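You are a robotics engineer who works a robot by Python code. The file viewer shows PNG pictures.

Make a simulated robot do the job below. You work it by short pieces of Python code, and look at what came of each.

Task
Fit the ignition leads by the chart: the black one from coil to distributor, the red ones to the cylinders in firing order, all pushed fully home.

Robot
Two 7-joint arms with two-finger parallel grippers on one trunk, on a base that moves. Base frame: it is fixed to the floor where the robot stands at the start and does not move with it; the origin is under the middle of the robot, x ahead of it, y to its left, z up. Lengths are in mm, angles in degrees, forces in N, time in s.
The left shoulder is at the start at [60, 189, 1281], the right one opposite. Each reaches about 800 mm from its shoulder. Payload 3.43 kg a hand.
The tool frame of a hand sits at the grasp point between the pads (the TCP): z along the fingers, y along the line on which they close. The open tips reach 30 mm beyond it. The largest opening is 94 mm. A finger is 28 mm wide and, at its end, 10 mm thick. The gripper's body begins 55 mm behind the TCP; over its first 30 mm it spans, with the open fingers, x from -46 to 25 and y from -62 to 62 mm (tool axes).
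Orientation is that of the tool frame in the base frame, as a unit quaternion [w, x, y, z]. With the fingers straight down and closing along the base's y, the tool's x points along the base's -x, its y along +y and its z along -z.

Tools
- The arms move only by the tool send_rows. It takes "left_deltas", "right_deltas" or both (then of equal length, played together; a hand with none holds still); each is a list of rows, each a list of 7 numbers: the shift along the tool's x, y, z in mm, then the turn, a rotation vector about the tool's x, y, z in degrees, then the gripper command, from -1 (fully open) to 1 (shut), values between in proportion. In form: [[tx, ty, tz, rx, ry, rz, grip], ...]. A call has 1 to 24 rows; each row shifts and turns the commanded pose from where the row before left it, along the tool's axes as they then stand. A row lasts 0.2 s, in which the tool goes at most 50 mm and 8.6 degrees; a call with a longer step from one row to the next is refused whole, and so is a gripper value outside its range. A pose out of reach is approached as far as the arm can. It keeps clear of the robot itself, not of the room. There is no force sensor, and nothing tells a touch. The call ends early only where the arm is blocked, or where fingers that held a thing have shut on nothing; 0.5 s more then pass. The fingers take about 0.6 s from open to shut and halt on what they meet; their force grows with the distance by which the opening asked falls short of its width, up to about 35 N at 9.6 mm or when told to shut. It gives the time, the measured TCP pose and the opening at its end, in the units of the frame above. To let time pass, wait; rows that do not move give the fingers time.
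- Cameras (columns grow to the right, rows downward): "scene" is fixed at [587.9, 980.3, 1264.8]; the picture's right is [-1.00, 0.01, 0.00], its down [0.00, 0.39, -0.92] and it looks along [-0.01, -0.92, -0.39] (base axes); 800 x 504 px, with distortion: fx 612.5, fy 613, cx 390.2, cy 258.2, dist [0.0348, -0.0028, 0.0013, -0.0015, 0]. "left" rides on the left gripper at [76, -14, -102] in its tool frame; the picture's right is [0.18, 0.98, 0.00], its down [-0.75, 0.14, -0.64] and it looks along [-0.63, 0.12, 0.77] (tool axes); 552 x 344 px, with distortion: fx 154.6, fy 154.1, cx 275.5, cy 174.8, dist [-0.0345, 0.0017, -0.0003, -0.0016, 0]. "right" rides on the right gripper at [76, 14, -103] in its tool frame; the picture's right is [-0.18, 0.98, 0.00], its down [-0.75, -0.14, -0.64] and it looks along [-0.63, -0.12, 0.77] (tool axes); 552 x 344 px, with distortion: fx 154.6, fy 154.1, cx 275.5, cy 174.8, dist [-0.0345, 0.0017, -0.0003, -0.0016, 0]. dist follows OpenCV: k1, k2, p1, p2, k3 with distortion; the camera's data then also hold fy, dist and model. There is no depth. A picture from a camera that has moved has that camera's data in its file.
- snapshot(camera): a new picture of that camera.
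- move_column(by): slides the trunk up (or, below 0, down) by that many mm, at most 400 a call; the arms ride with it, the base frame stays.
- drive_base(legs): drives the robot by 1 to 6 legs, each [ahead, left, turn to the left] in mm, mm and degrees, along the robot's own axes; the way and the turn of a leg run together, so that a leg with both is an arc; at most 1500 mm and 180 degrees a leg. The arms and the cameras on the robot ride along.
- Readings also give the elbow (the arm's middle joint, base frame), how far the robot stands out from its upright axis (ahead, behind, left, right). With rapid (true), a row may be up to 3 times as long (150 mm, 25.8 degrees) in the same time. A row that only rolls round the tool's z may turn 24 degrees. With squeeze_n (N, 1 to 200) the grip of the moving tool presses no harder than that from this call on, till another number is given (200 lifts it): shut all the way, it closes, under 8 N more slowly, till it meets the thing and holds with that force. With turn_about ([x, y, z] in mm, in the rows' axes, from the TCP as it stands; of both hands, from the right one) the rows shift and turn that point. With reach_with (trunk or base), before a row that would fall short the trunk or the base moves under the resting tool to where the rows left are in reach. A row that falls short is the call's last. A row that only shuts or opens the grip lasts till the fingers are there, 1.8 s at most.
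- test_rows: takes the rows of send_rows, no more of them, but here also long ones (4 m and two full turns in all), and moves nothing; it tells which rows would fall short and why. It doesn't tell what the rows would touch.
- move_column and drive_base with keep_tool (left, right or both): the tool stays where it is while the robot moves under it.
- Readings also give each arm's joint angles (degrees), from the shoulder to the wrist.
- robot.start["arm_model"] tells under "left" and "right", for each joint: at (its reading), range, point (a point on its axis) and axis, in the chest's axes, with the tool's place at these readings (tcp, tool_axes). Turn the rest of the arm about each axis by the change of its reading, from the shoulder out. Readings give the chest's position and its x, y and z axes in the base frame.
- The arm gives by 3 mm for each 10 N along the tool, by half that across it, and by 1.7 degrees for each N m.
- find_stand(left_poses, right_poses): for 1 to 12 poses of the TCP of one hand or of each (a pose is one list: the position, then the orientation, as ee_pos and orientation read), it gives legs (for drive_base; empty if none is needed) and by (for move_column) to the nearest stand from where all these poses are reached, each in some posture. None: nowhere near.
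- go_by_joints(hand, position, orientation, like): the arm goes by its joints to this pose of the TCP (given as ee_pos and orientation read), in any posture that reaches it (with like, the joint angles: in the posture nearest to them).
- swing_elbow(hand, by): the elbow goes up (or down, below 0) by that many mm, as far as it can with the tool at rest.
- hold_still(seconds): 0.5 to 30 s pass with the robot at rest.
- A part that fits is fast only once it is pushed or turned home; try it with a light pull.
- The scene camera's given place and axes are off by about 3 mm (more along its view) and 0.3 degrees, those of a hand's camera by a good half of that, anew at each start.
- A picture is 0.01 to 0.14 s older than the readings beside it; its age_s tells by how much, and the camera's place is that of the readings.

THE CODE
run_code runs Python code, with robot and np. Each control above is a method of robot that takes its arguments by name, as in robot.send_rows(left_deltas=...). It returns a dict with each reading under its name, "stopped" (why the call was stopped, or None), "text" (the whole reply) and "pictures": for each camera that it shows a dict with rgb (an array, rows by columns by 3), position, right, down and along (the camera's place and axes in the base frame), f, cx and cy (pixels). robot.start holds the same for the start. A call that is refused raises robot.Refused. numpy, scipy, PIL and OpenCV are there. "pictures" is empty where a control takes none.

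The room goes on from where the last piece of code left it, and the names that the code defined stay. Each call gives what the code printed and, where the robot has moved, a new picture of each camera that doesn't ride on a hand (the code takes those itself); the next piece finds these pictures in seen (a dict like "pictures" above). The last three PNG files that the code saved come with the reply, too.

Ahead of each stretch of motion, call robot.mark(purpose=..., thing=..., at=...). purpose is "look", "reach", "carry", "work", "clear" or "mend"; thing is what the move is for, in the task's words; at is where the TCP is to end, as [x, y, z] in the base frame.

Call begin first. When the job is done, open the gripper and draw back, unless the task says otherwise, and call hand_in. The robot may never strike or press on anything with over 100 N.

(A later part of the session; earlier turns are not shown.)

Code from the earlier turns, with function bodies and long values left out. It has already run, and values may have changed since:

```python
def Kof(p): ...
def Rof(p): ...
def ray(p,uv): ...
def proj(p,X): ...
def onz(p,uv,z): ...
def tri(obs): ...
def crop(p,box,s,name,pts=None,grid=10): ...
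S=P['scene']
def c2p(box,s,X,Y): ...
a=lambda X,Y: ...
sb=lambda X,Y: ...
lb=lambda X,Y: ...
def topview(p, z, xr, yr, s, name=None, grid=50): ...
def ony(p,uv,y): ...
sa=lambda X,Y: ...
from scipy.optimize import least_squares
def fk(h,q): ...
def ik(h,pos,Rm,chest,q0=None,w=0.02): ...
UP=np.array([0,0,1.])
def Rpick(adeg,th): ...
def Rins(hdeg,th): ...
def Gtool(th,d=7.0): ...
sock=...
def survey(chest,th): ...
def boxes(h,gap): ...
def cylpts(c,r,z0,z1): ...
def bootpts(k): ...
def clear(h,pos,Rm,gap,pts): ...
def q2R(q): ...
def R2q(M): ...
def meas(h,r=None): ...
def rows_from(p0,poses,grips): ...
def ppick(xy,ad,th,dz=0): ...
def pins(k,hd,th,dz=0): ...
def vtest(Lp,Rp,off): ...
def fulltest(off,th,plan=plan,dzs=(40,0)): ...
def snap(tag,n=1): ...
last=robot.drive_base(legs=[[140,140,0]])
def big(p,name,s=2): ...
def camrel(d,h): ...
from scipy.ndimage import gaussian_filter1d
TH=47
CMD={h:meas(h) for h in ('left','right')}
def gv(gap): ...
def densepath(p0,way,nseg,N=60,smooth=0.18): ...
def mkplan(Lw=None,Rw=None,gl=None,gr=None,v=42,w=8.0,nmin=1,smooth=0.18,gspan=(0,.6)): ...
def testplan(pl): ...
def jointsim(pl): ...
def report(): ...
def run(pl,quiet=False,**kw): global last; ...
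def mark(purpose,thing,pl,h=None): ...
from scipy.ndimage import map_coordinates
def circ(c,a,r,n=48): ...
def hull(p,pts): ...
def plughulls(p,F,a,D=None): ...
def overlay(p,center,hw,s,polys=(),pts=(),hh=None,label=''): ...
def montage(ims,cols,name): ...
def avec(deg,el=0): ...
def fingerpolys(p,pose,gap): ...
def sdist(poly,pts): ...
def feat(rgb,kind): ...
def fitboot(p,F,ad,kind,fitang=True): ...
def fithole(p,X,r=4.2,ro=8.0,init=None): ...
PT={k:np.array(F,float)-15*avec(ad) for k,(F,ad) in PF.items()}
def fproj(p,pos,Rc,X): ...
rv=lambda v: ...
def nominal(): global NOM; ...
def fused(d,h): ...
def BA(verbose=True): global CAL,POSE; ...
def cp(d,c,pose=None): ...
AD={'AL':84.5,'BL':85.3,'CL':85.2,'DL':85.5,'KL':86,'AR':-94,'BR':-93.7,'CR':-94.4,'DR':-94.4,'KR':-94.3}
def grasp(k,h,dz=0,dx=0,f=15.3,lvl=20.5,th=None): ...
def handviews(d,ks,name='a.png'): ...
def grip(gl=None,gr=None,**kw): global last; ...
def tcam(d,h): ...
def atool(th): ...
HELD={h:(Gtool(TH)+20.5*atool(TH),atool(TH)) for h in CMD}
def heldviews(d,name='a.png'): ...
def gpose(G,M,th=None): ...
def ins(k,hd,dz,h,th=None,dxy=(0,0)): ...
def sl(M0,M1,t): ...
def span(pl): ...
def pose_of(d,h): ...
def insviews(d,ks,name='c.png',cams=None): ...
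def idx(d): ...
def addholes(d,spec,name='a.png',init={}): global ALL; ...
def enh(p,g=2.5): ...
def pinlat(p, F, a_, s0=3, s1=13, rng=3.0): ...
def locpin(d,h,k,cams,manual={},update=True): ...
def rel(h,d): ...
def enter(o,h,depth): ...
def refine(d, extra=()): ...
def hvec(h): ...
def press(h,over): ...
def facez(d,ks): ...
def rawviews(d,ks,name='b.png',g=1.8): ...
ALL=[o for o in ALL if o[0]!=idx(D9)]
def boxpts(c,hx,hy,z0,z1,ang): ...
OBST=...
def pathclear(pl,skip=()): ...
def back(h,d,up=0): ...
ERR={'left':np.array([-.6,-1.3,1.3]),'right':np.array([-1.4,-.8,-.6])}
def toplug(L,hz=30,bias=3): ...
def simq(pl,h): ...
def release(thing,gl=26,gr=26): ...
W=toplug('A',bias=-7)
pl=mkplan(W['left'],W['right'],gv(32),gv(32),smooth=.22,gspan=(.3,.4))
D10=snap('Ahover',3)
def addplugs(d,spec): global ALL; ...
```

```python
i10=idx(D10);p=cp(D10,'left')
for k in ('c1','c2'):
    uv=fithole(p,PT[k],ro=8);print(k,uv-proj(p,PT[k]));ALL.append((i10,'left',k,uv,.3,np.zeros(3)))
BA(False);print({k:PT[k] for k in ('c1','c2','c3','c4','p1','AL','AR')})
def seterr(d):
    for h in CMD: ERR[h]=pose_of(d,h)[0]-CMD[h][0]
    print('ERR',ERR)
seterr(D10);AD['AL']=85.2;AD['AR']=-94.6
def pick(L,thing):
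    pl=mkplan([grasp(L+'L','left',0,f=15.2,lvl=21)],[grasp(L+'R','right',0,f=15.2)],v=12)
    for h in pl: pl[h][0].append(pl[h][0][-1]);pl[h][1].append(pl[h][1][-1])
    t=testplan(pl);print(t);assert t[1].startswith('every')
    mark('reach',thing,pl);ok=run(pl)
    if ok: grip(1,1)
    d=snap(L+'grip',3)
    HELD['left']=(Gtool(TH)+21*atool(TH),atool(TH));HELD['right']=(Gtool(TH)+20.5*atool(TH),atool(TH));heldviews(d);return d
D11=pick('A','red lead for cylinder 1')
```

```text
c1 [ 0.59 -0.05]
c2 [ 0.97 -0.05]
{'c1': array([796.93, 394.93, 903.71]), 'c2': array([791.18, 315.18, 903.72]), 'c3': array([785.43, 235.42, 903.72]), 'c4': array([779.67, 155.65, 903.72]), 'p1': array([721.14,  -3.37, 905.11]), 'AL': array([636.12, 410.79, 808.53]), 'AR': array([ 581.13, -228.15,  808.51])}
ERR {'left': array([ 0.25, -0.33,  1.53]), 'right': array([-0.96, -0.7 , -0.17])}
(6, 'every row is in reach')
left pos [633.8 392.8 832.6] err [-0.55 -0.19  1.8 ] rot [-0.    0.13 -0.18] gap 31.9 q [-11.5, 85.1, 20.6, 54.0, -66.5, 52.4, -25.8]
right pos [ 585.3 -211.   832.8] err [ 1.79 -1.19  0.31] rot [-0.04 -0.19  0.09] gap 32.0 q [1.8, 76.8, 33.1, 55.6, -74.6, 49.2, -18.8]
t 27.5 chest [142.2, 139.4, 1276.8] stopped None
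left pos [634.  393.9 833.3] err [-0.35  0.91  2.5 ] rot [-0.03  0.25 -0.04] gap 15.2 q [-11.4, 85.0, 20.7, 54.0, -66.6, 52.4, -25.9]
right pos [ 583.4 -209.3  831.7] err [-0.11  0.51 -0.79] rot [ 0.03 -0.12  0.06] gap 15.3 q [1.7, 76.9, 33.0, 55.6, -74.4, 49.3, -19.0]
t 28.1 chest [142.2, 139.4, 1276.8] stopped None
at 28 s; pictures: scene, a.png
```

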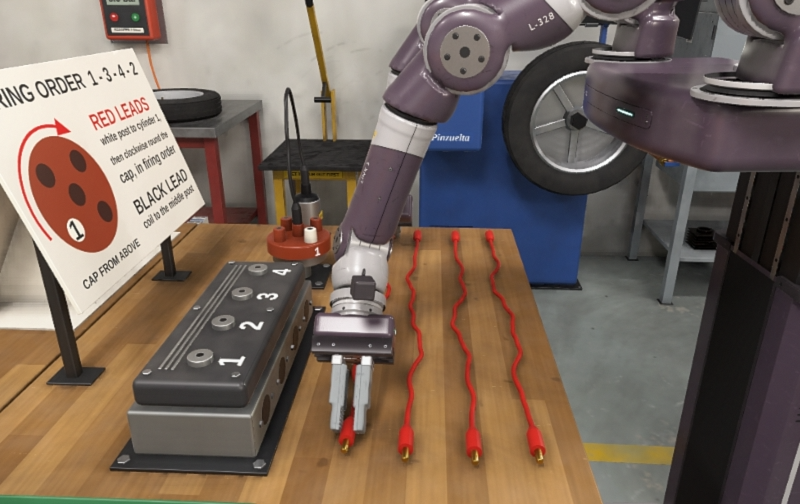

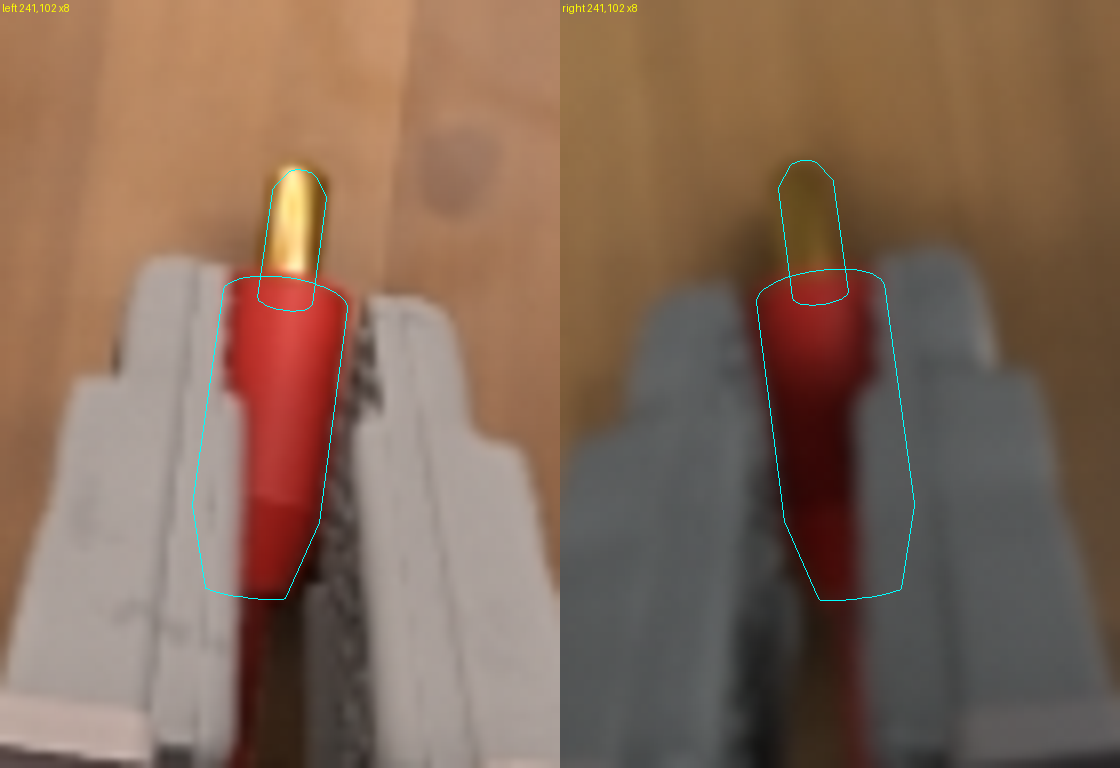

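```python
HELD['left']=(Gtool(TH)+21.7*atool(TH),atool(TH))
def visclear(eye,X,h,pose,own=False):
    pts=np.linspace(X,eye,300)[2:-3];d=clear(h,pose[0],pose[1],15,pts)
    ch=np.array(last['chest position']);q,e=ik(h,*pose,ch,[0,60,25,60,0,10,0]);J=fk(h,q)[2]+ch
    for A,B,r in ((J[5],J[4],46),(J[4],J[3],58),(J[3],J[2],55)):
        s=np.clip((pts-A)@(B-A)/((B-A)@(B-A)),0,1);d=min(d,np.linalg.norm(pts-A-np.outer(s,B-A),axis=1).min()-r)
    return round(d)
for dz in (29,60,90):
    print(dz,[(hd,visclear(S['position'],PT['p1']+UP*20,'left',ins('c1',hd,dz,'left'))) for hd in range(-50,61,10)])
print([(hd,visclear(S['position'],PT['p1']+UP*20,'right',ins('p1',hd,29,'right'))) for hd in range(-50,1,10)])
```

```text
29 [(-50, -11), (-40, -22), (-30, -27), (-20, -30), (-10, -31), (0, -24), (10, -17), (20, -11), (30, -7), (40, -6), (50, -2), (60, 9)]
60 [(-50, 1), (-40, -7), (-30, -11), (-20, -10), (-10, -10), (0, -7), (10, 0), (20, -2), (30, -3), (40, -15), (50, -3), (60, 19)]
90 [(-50, 17), (-40, 9), (-30, 11), (-20, 13), (-10, 10), (0, 10), (10, 5), (20, 4), (30, 4), (40, 1), (50, 10), (60, 31)]
[(-50, 5), (-40, 4), (-30, 3), (-20, 4), (-10, 7), (0, 10)]
at 28 s; pictures: none, as the robot has not moved
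```

```python
def carry(kl,hl,dzl,kr,hr,dzr,midL,midR,preL=(-15,0),preR=(-22,-8),bl=0,br=0,t1=.2,t2=.66,upL=25,upR=28):
    ML0,MR0=CMD['left'][1],CMD['right'][1];ML1,MR1=Rins(hl,TH),Rins(hr,TH)
    G={h:CMD[h][0]+CMD[h][1]@Gtool(TH) for h in CMD}
    Lw=[gpose(G['left']+[0,-6,70],rv([0,bl/2,0])@sl(ML0,ML1,t1)),gpose(midL,rv([0,bl,0])@sl(ML0,ML1,t2)),ins(kl,hl,dzl+upL,'left',dxy=preL),ins(kl,hl,dzl,'left')]
    Rw=[gpose(G['right']+[4,14,70],rv([0,br/2,0])@sl(MR0,MR1,t1)),gpose(midR,rv([0,br,0])@sl(MR0,MR1,t2)),ins(kr,hr,dzr+upR,'right',dxy=preR),ins(kr,hr,dzr,'right')]
    return mkplan(Lw,Rw,smooth=.25)
ERR={'left':np.array([.3,-.8,1.4]),'right':np.array([-1.,-.8,0.])}
pl=carry('c1',20,105,'p1',-20,29,(700,392,980),(635,-105,965),upL=3,preL=(-25,0))
print(testplan(pl));jointsim(pl);span(pl);pathclear(pl)
print([np.degrees(np.arcsin(-(M@HELD['left'][1])[2])).round() for p,M in pl['left'][0]])
print(visclear(S['position'],PT['p1']+UP*20,'left',pl['left'][0][-1]))
```

```text
(19, 'every row is in reach')
left J5 [-66. -66. -66. -65. -64. -64. -64. -64. -64. -65. -66. -67. -68. -69.
 -70. -71. -71. -70. -69.] 
 J6 [51. 47. 44. 40. 37. 34. 31. 28. 25. 22. 19. 17. 15. 14. 13. 12. 13. 13.
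 13.] 
 end [  2.  28.  73.  32. -69.  13.  82.   0.] maxerr 0.0
right J5 [-73. -73. -72. -71. -70. -69. -68. -68. -69. -70. -71. -72. -73. -75.
 -76. -86. -93. -93. -93.] 
 J6 [48. 45. 41. 37. 34. 31. 28. 25. 22. 20. 18. 17. 16. 17. 18. 19. 22. 23.
 24.] 
 end [-16.  27.  91.  27. -93.  24. 121.   0.] maxerr 0.0
span [589. 584. 578. 570. 559. 547. 536. 524. 513. 502. 492. 481. 469. 457.
 446. 434. 422. 413. 412.]
left eng38 eng37 eng43 eng58 eng64 eng59 eng55 eng56 eng61 eng64 eng69 eng76 eng82 eng86 eng93 eng102 eng111 eng116 eng114
right cap75 cap86 coi93 coi102 coi108 coi112 coi111 coi112 cap114 cap104 cap93 cap84 cap76 cap72 mid66 mid56 mid50 mid35 mid23
[np.float64(2.0), np.float64(5.0), np.float64(9.0), np.float64(13.0), np.float64(18.0), np.float64(23.0), np.float64(28.0), np.float64(33.0), np.float64(39.0), np.float64(45.0), np.float64(50.0), np.float64(56.0), np.float64(62.0), np.float64(68.0), np.float64(74.0), np.float64(80.0), np.float64(86.0), np.float64(90.0), np.float64(90.0)]
14
at 28 s; pictures: scene
```

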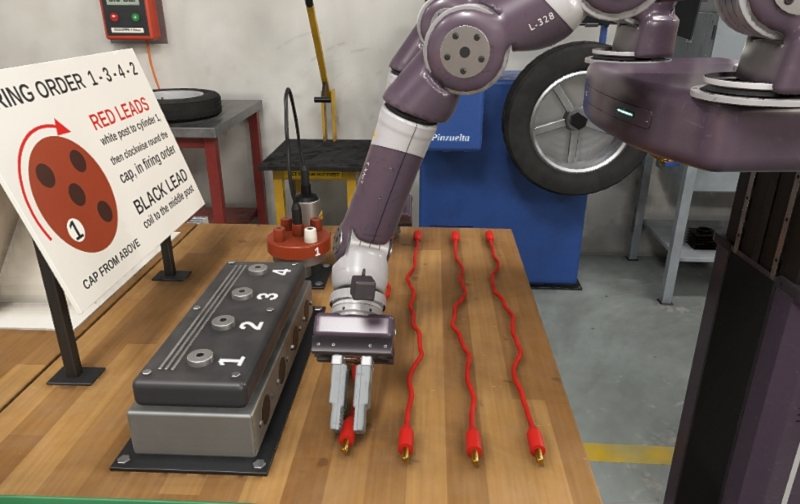

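```python
pl=carry('c1',20,100,'p1',-20,29,(695,394,985),(635,-118,965),upL=3,preL=(-25,0),t1=.26,t2=.72)
t=testplan(pl);print(t);span(pl);pathclear(pl);assert t[1].startswith('every')
mark('carry','red lead to the white post and cylinder 1',pl,'right');run(pl)
D12=snap('Aover',3)
big(D12['left'],'a.png');big(D12['right'],'b.png');insviews(D12,{'left':'c1','right':'p1'},cams=None)
```

```text
(19, 'every row is in reach')
span [590. 586. 582. 577. 570. 562. 553. 543. 534. 525. 515. 505. 493. 479.
 461. 443. 425. 413. 411.]
left eng38 eng37 eng39 eng52 eng65 eng66 eng61 eng59 eng61 eng66 eng68 eng74 eng82 eng85 eng89 eng98 eng107 eng111 eng109
right cap74 cap84 coi91 coi96 coi106 coi109 coi112 coi110 coi110 coi112 cap106 cap95 cap85 cap76 cap71 mid58 mid50 mid35 mid23
left pos [ 774.   388.1 1037.1] err [-0.36  0.47  0.69] rot [0.27 0.03 0.04] gap 15.7 q [1.4, 29.2, 67.9, 40.1, -85.3, 12.8, 98.8]
right pos [699.8   4.4 966.1] err [-0.07 -1.14 -0.91] rot [-0.08  0.04  0.41] gap 15.7 q [-15.3, 27.3, 83.8, 37.4, -103.9, 23.9, 132.2]
t 33.0 chest [142.9, 141.4, 1277.7] stopped None
at 34 s; pictures: scene, a.png, b.png, c.png
```

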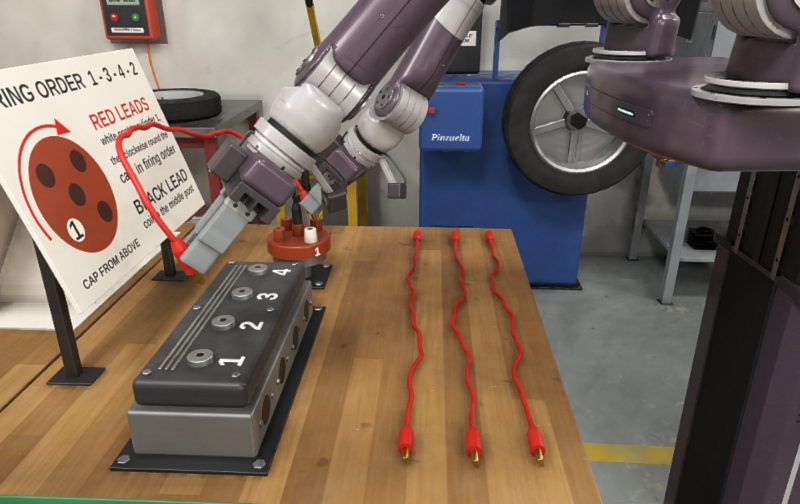

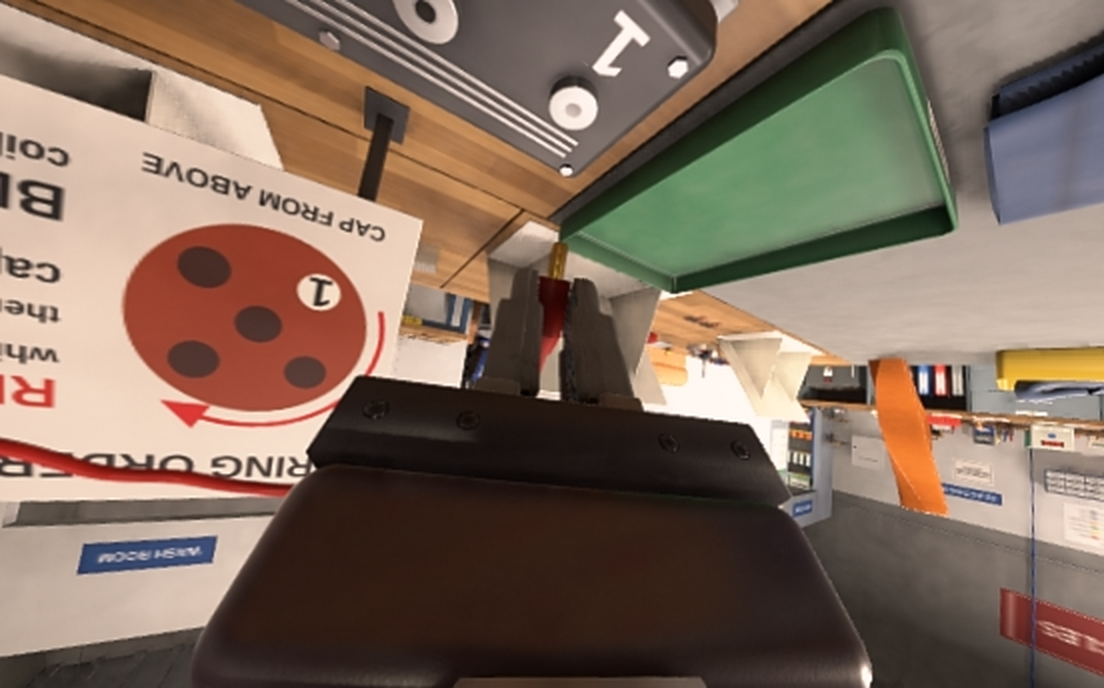

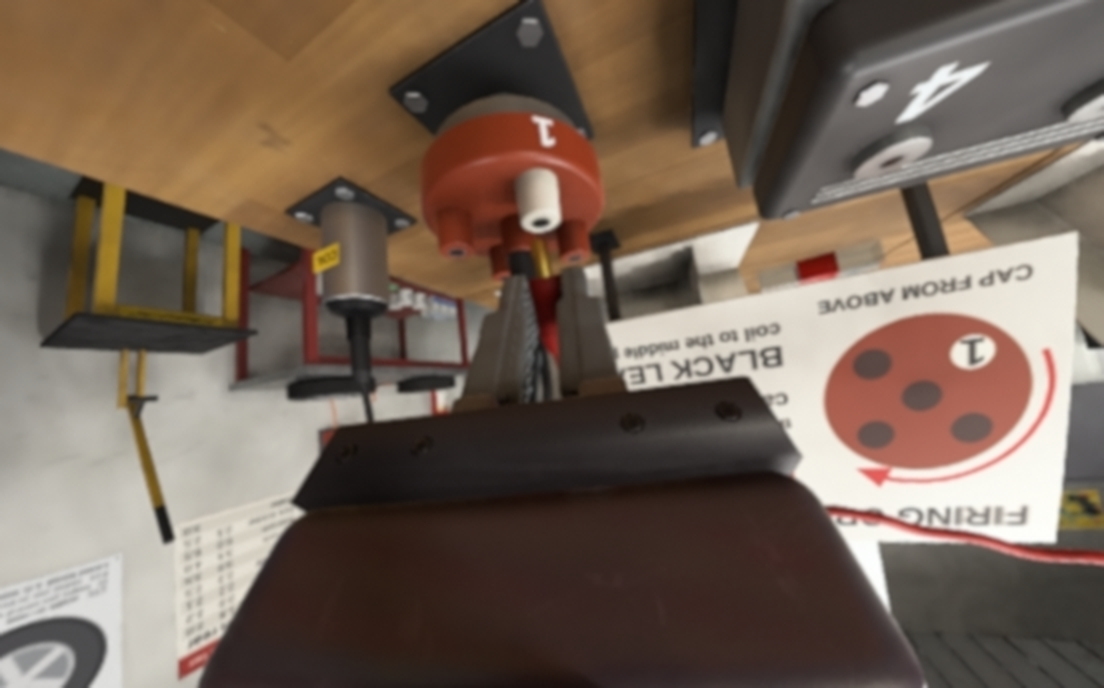

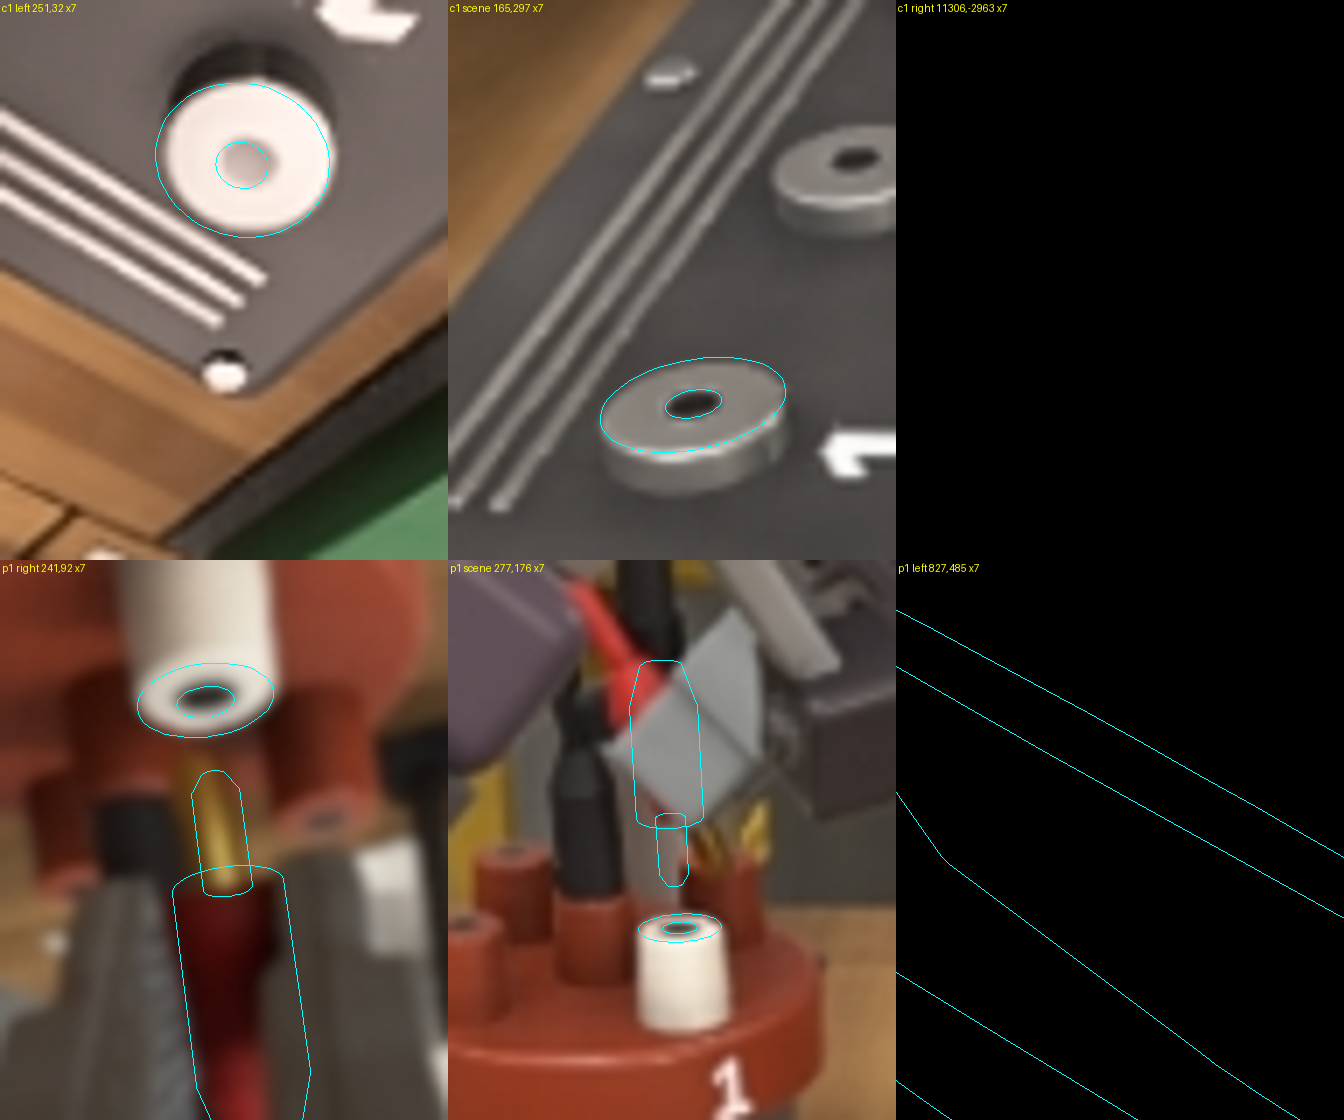

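```python
D13=snap('Aover2',4)
r=robot.snapshot(camera='scene');print(r['text'])
montage([crop(D12['scene'],(155,215,235,295),9,None),crop(D13['scene'],(155,215,235,295),9,None)],2,'a.png')
montage([crop(D13['scene'],(290,172,335,240),14,None,grid=5),crop(enh(D13['right'],1.8),(252,105,297,185),12,None,grid=5),crop(enh(D13['left'],1.8),(254,105,299,185),12,None,grid=5)],3,'b.png')
print(np.abs(D12['scene']['rgb'].astype(int)-D13['scene']['rgb'])[110:290,100:220].max())
```

```text
taken
84
at 34 s; pictures: a.png, b.png
```

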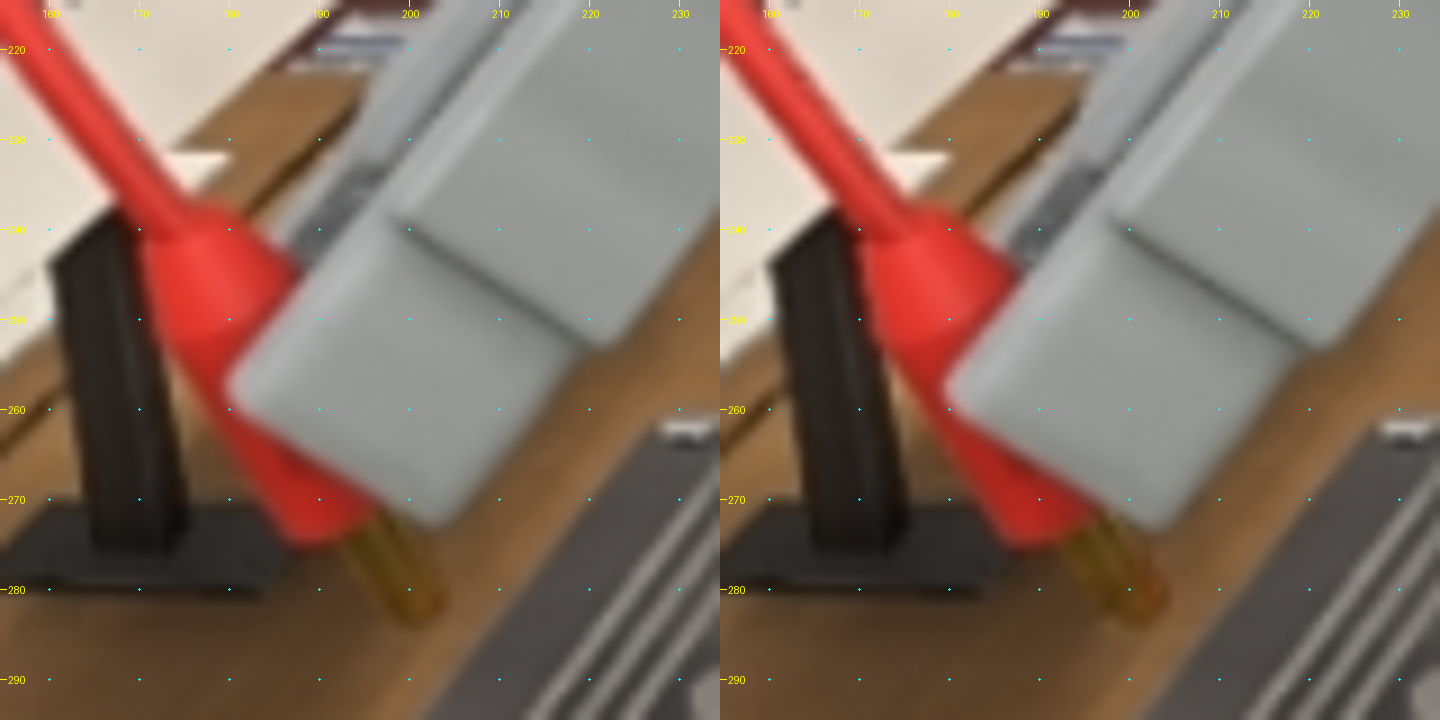

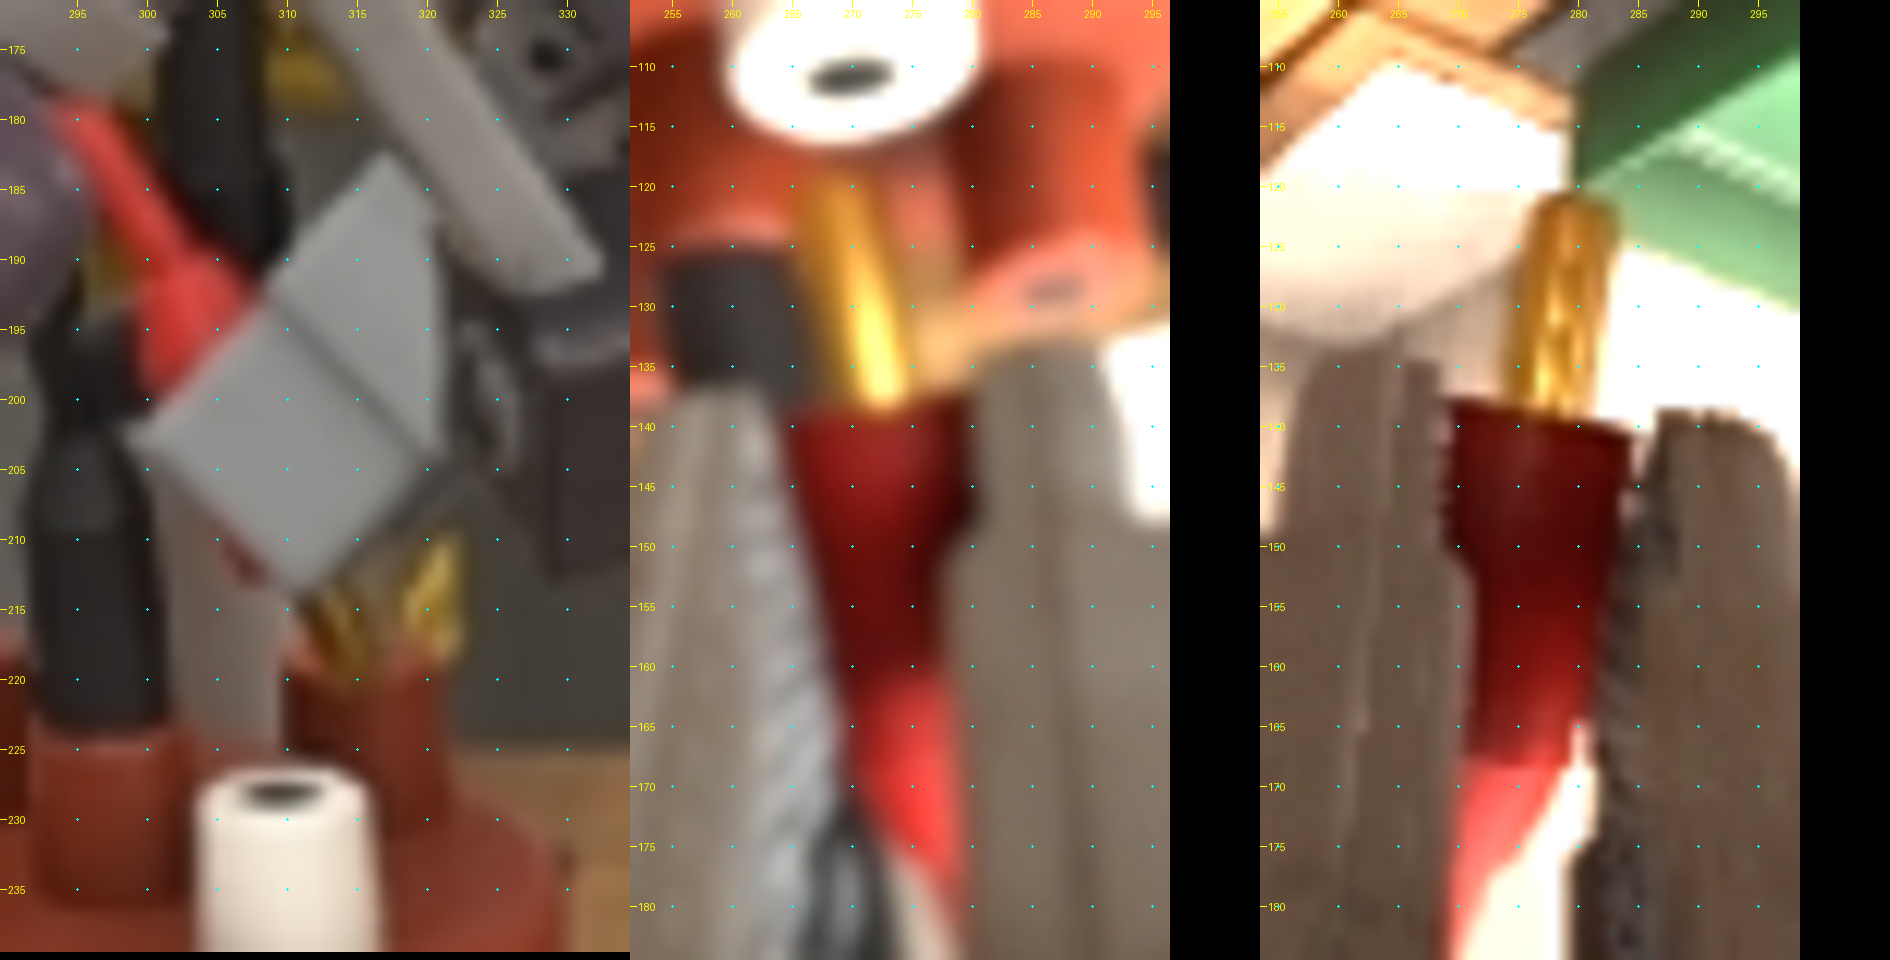

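```python
addholes(D13,{'left':['c1'],'right':['p1','p2','p3','c4']});refine(D13)
def fitheld(d,h,obs,update=True):
    # obs: (cam, s along axis from face, uv, sigma)
    t,M=pose_of(d,h);F0,a0=HELD[h];th0=np.degrees(np.arctan2(a0[2],a0[0]))
    def mk(x):
        a_=atool(x[3])+[0,np.radians(x[4]),0];return x[:3],a_/np.linalg.norm(a_)
    cams={c:cp(d,c) for c in {o[0] for o in obs}}
    def res(x):
        F,a_=mk(x);return np.concatenate([(proj(cams[c],t+M@(F+a_*s))-uv)/sg for c,s,uv,sg in obs]+[[(F-20*a_)[1]/.5,x[4]/2]])
    s=least_squares(res,np.r_[F0,th0,0]);F,a_=mk(s.x);print(h,'F',F,'theta',s.x[3:].round(1),'res',s.fun,'G21',F-21*a_)
    if update: HELD[h]=(F,a_)
    print('  finger low corner beyond face',(np.array([14,0,30])-F)@a_,'behind axis',(np.array([14,0,30])-F)@np.cross([0,1,0],a_))
fitheld(D13,'left',[('scene',17,(201.3,281.5),.5),('scene',-38,(175.3,240.8),.5),('left',17,(280.1,121.4),.4),('left',0,(277.4,139.6),.6)])
fitheld(D13,'right',[('scene',17,(315.3,219.3),.5),('scene',-38,(302.6,191.3),.5),('right',17,(268.8,118.8),.5),('right',0,(271.6,139.),.7)])
def plugviews(d,name='c.png',cams=('own','scene')):
    ims=[]
    for h in CMD:
        t,M=pose_of(d,h);F=t+M@HELD[h][0];a_=M@HELD[h][1]
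        for c in cams:
            c=h if c=='own' else c;p=enh(cp(d,c),1.3);ims.append(overlay(p,proj(p,F-a_*8),24,9,list(plughulls(p,F,a_))+(fingerpolys(p,(t,M),17) if c=='scene' else []),hh=40,label=f'{h} {c}'))
    montage(ims,4,name)
plugviews(D13)
```

```text
left c1 [ 1.21 -0.66]
right p1 [ 0.02 -0.8 ]
right p2 [ 0.32 -0.86]
right p3 [-0.33 -0.86]
right c4 [ 0.81 -0.4 ]
left refined by [ 0.85 -0.65  0.4 ] actual-cmd [0.25 0.27 0.68]
right refined by [ 0.33 -0.36  0.51] actual-cmd [ 0.09 -1.92 -0.39]
left F [ 8.65  0.38 34.51] theta [25.6 -0.8] res [ 0.72  1.32 -1.17 -2.4  -0.36 -0.51 -0.43 -0.8   1.36 -0.42] G21 [-10.29   0.7   25.45]
  finger low corner beyond face 2.8786321161787933 behind axis 6.378257764624165
right F [ 8.69 -0.23 34.22] theta [24.  -0.4] res [ 1.    2.14 -0.52 -1.62 -0.22  1.35  0.63 -1.57 -0.19 -0.2 ] G21 [-10.5   -0.09  25.69]
  finger low corner beyond face 3.132376280504312 behind axis 6.01759806020518
at 34 s; pictures: a.png, c.png
```

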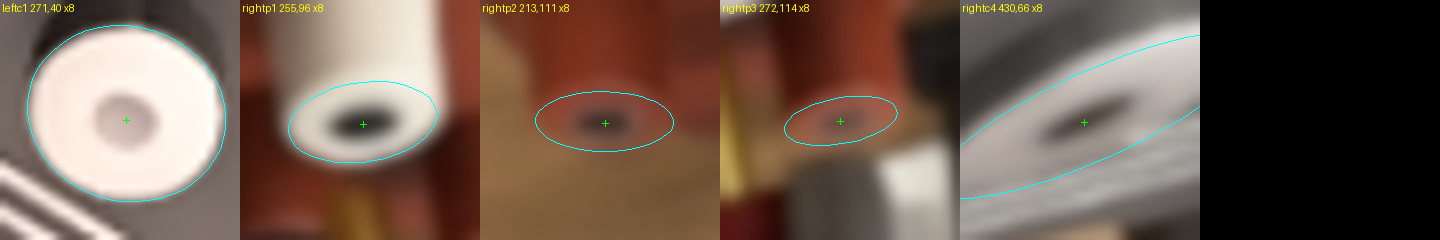

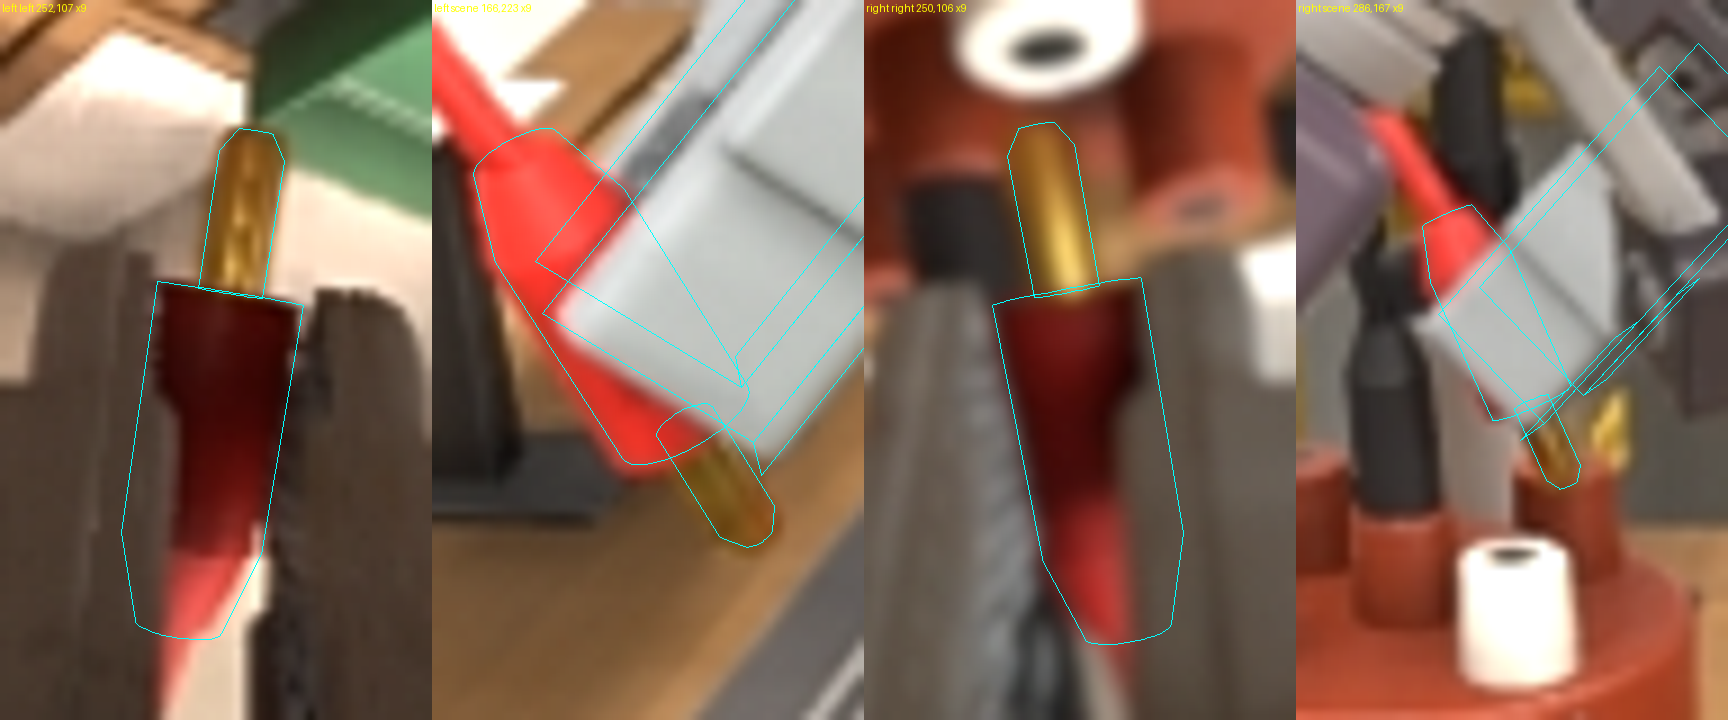

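```python
def thof(h): a_=HELD[h][1];return float(np.degrees(np.arctan2(a_[2],a_[0])))
seterr(D13)
for hl,hr in ((20,-20),(30,-30),(38,-35)):
    pl=mkplan([ins('c1',hl,29,'left',thof('left')+1)],[ins('p1',hr,29,'right',thof('right')+1)],v=20,w=4)
    print(hl,hr,testplan(pl));jointsim(pl);pathclear(pl);print('vis',visclear(S['position'],PT['p1']+UP*20,'left',pl['left'][0][-1]),visclear(S['position'],PT['p1']+UP*20,'right',pl['right'][0][-1]))
```

```text
ERR {'left': array([0.25, 0.27, 0.68]), 'right': array([ 0.09, -1.92, -0.39])}
20 -20 (7, 'every row is in reach')
left J5 [ -88.  -95. -102. -116. -129. -136. -139.] 
 J6 [13. 14. 16. 18. 23. 27. 29.] 
 end [  -1.   51.   88.    2. -139.   29.  153.    0.] maxerr 0.0
right J5 [-106. -110. -115. -119. -123. -125. -126.] 
 J6 [25. 29. 32. 37. 41. 45. 47.] 
 end [ -21.   38.   95.   21. -126.   47.  157.    0.] maxerr 0.0
left eng102 eng90 eng76 eng62 eng48 eng38 eng33
right mid21 mid22 mid22 mid23 mid23 mid24 mid25
vis -10 1
30 -30 (8, 'every row is in reach')
left J5 [ -87.  -92.  -97. -102. -106. -112. -115. -116.] 
 J6 [14. 16. 19. 22. 26. 30. 34. 35.] 
 end [  -6.   55.   82.    2. -116.   35.  139.    0.] maxerr 0.0
right J5 [-104. -106. -107. -108. -109. -109. -109. -109.] 
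 J6 [26. 30. 34. 38. 42. 47. 50. 52.] 
 end [ -25.   44.   87.   21. -109.   52.  150.    0.] maxerr 0.0
left eng103 eng92 eng81 eng69 eng57 eng46 eng37 eng33
right mid22 mid22 mid23 mid24 mid25 mid26 cap26 cap26
vis -16 2
38 -35 (9, 'every row is in reach')
left J5 [ -87.  -90.  -94.  -97.  -99. -101. -102. -102. -103.] 
 J6 [14. 17. 21. 25. 29. 33. 37. 40. 42.] 
 end [  -9.   60.   75.    2. -103.   42.  132.    0.] maxerr 0.0
right J5 [-104. -104. -105. -105. -104. -104. -103. -102. -102.] 
 J6 [26. 29. 34. 38. 42. 46. 50. 53. 54.] 
 end [ -26.   47.   81.   22. -102.   54.  148.    0.] maxerr 0.0
left eng104 eng95 eng84 eng74 eng64 eng54 eng44 eng33 eng28
right mid22 mid22 mid23 mid24 mid25 mid26 cap26 cap26 cap26
vis -23 2
at 34 s; pictures: scene
```

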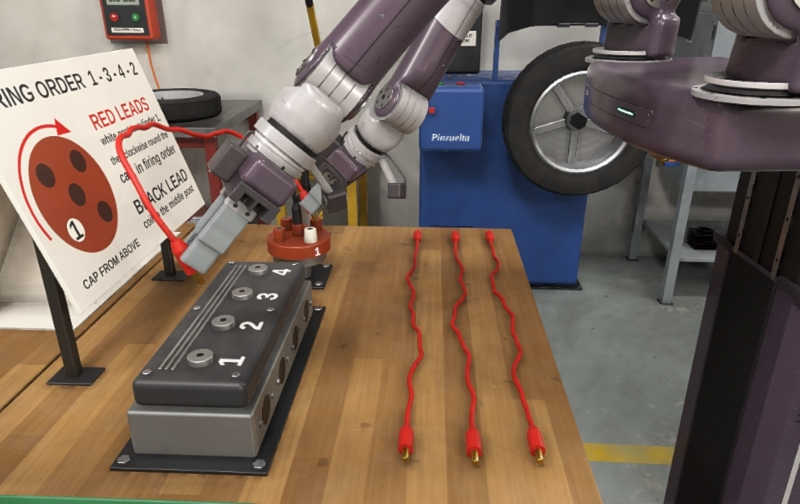

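```python
pl=mkplan(None,[ins('p1',-20,26,'right',thof('right')+1)],v=20,w=4.5);print(testplan(pl))
mark('mend','red plug that turned in the grip, over the white post',pl);run(pl)
D14=snap('Aover3',3)
plugviews(D14);big(D14['right'],'b.png');insviews(D14,{'right':'p1'},'a.png',cams=('right','scene'))
```

```text
(7, 'every row is in reach')
left pos [ 774.4  388.6 1037. ] err [0.04 0.97 0.59] rot [0.27 0.03 0.04] gap 15.7 q [1.4, 29.4, 67.9, 40.0, -85.3, 12.8, 98.8]
right pos [694.1   7.  955.5] err [-1.32 -1.13  1.66] rot [-0.14  0.09  0.1 ] gap 15.7 q [-20.5, 38.7, 91.1, 26.4, -128.1, 48.4, 159.4]
t 36.7 chest [142.5, 141.2, 1279.2] stopped None
at 39 s; pictures: scene, c.png, b.png, a.png
```

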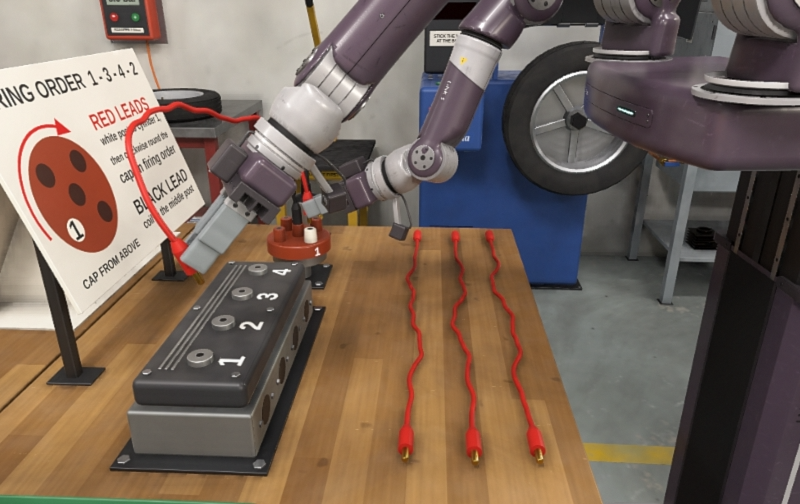

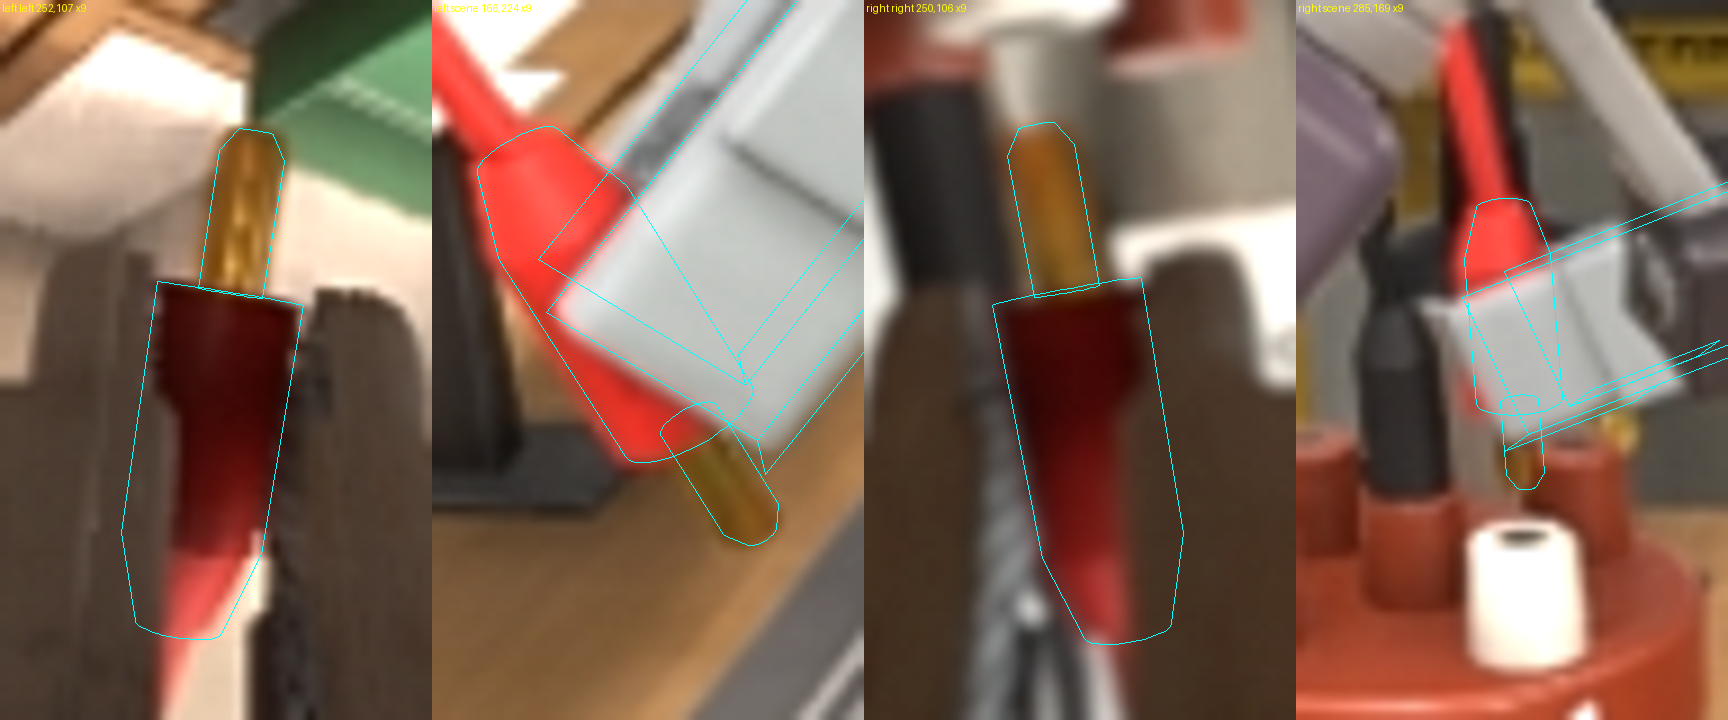

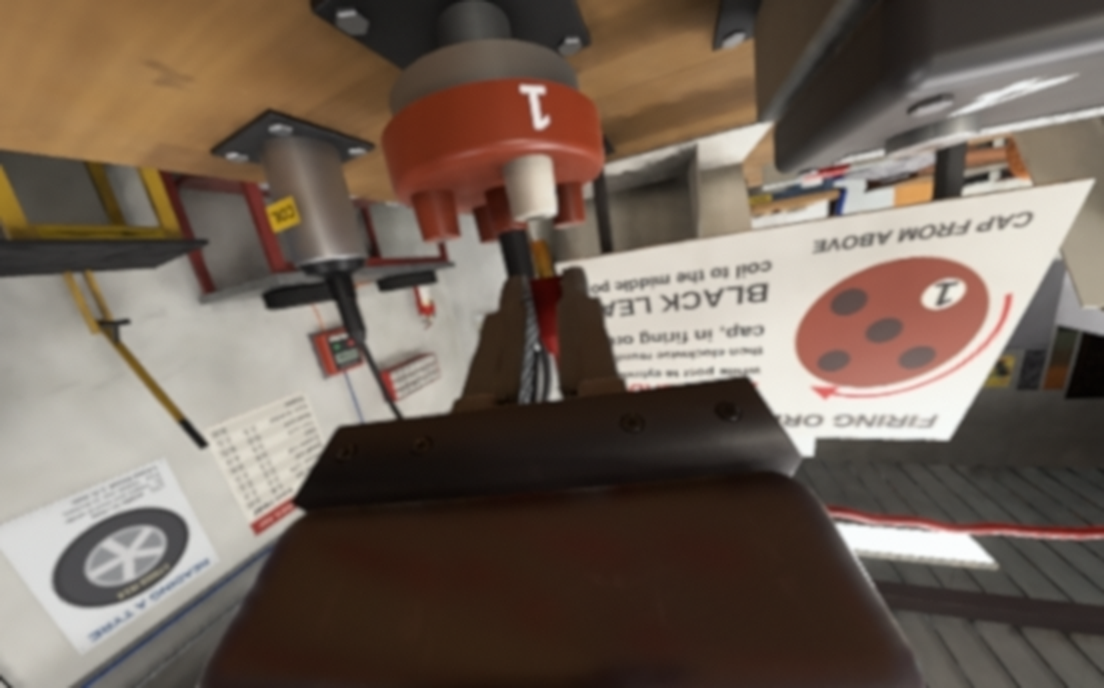

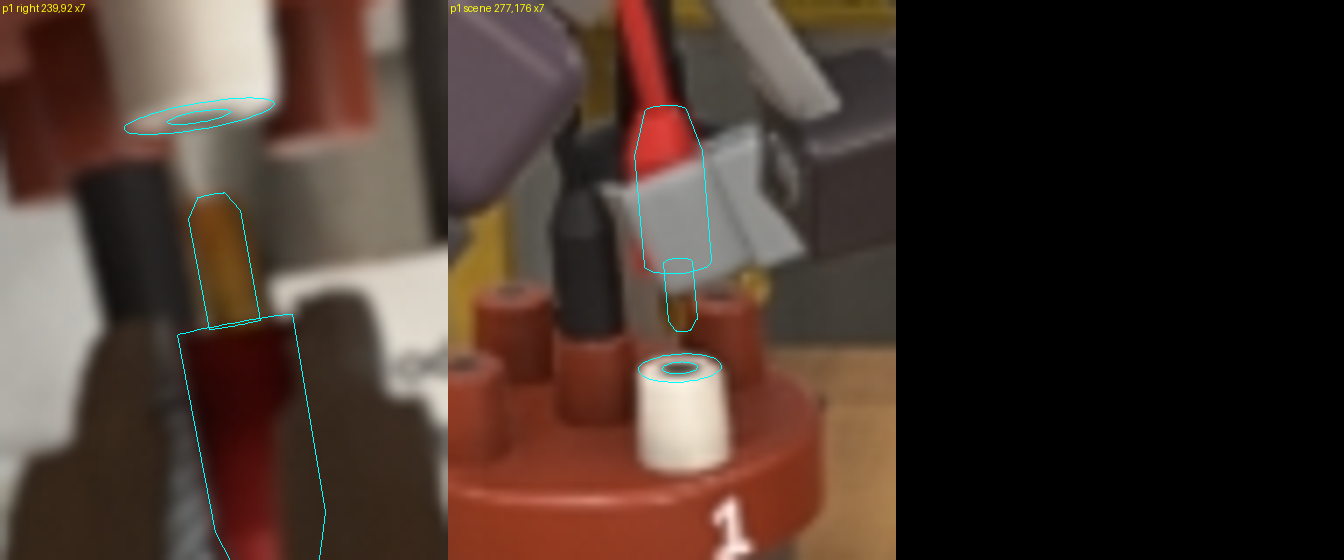

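```python
D15=snap('Aover4',4)
def cyllat(p,A3,B3,r,rng=3.0):
    A=proj(p,A3);B=proj(p,B3);t=(B-A)/np.linalg.norm(B-A);n=np.array([-t[1],t[0]]);n*=np.sign(n[0])
    c=proj(p,circ((A3+B3)/2,B3-A3,r))@n;w=(c.max()-c.min())/2;c0=(c.max()+c.min())/2-(A+B)@n/2
    us=np.arange(-w-rng-3,w+rng+3,.1);prof=[]
    for s in np.linspace(0,1,9):
        q=A+(B-A)*s+np.outer(us,n);prof.append(np.stack([map_coordinates(p['rgb'][...,k].astype(float),[q[:,1],q[:,0]],order=3) for k in range(3)],1))
    g=np.linalg.norm(np.gradient(gaussian_filter1d(np.array(prof),3,axis=1),axis=1),axis=2).mean(0)
    best=max(((np.interp(o-ww,us,g)*np.interp(o+ww,us,g),o,ww) for o in np.arange(-rng,rng,.05) for ww in np.arange(w-.7,w+.7,.1)))
    return round((best[1]-c0)*r/w,2),round((best[2]-w)*r/w,2)
t,M=pose_of(D15,'right');F=t+M@HELD['right'][0];a_=M@HELD['right'][1]
print('model tip-hole',F+17*a_-PT['p1'],a_)
for c in ('right','scene'):
    p=cp(D15,c);print(c,'right vec',p['right'],'pin mm',cyllat(p,F+9*a_,F+15*a_,3.5,2),'post mm',cyllat(p,PT['p1']-UP*3,PT['p1']-UP*10,10.2,2.5))
montage([crop(enh(D15['scene'],1.6),(298,205,324,240),22,None,grid=2),crop(enh(D15['right'],1.2),(248,92,290,144),15,None,grid=5)],2,'a.png')
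plugviews(D15)
```

```text
model tip-hole [-1.48  0.54 10.18] [-0.02 -0.   -1.  ]
right right vec [0.41 0.9  0.16] pin mm (np.float64(-1.12), np.float64(0.19)) post mm (np.float64(0.4), np.float64(0.55))
scene right vec [-1.    0.01 -0.01] pin mm (np.float64(-1.34), np.float64(0.67)) post mm (np.float64(-0.15), np.float64(0.17))
at 40 s; pictures: a.png, c.png
```

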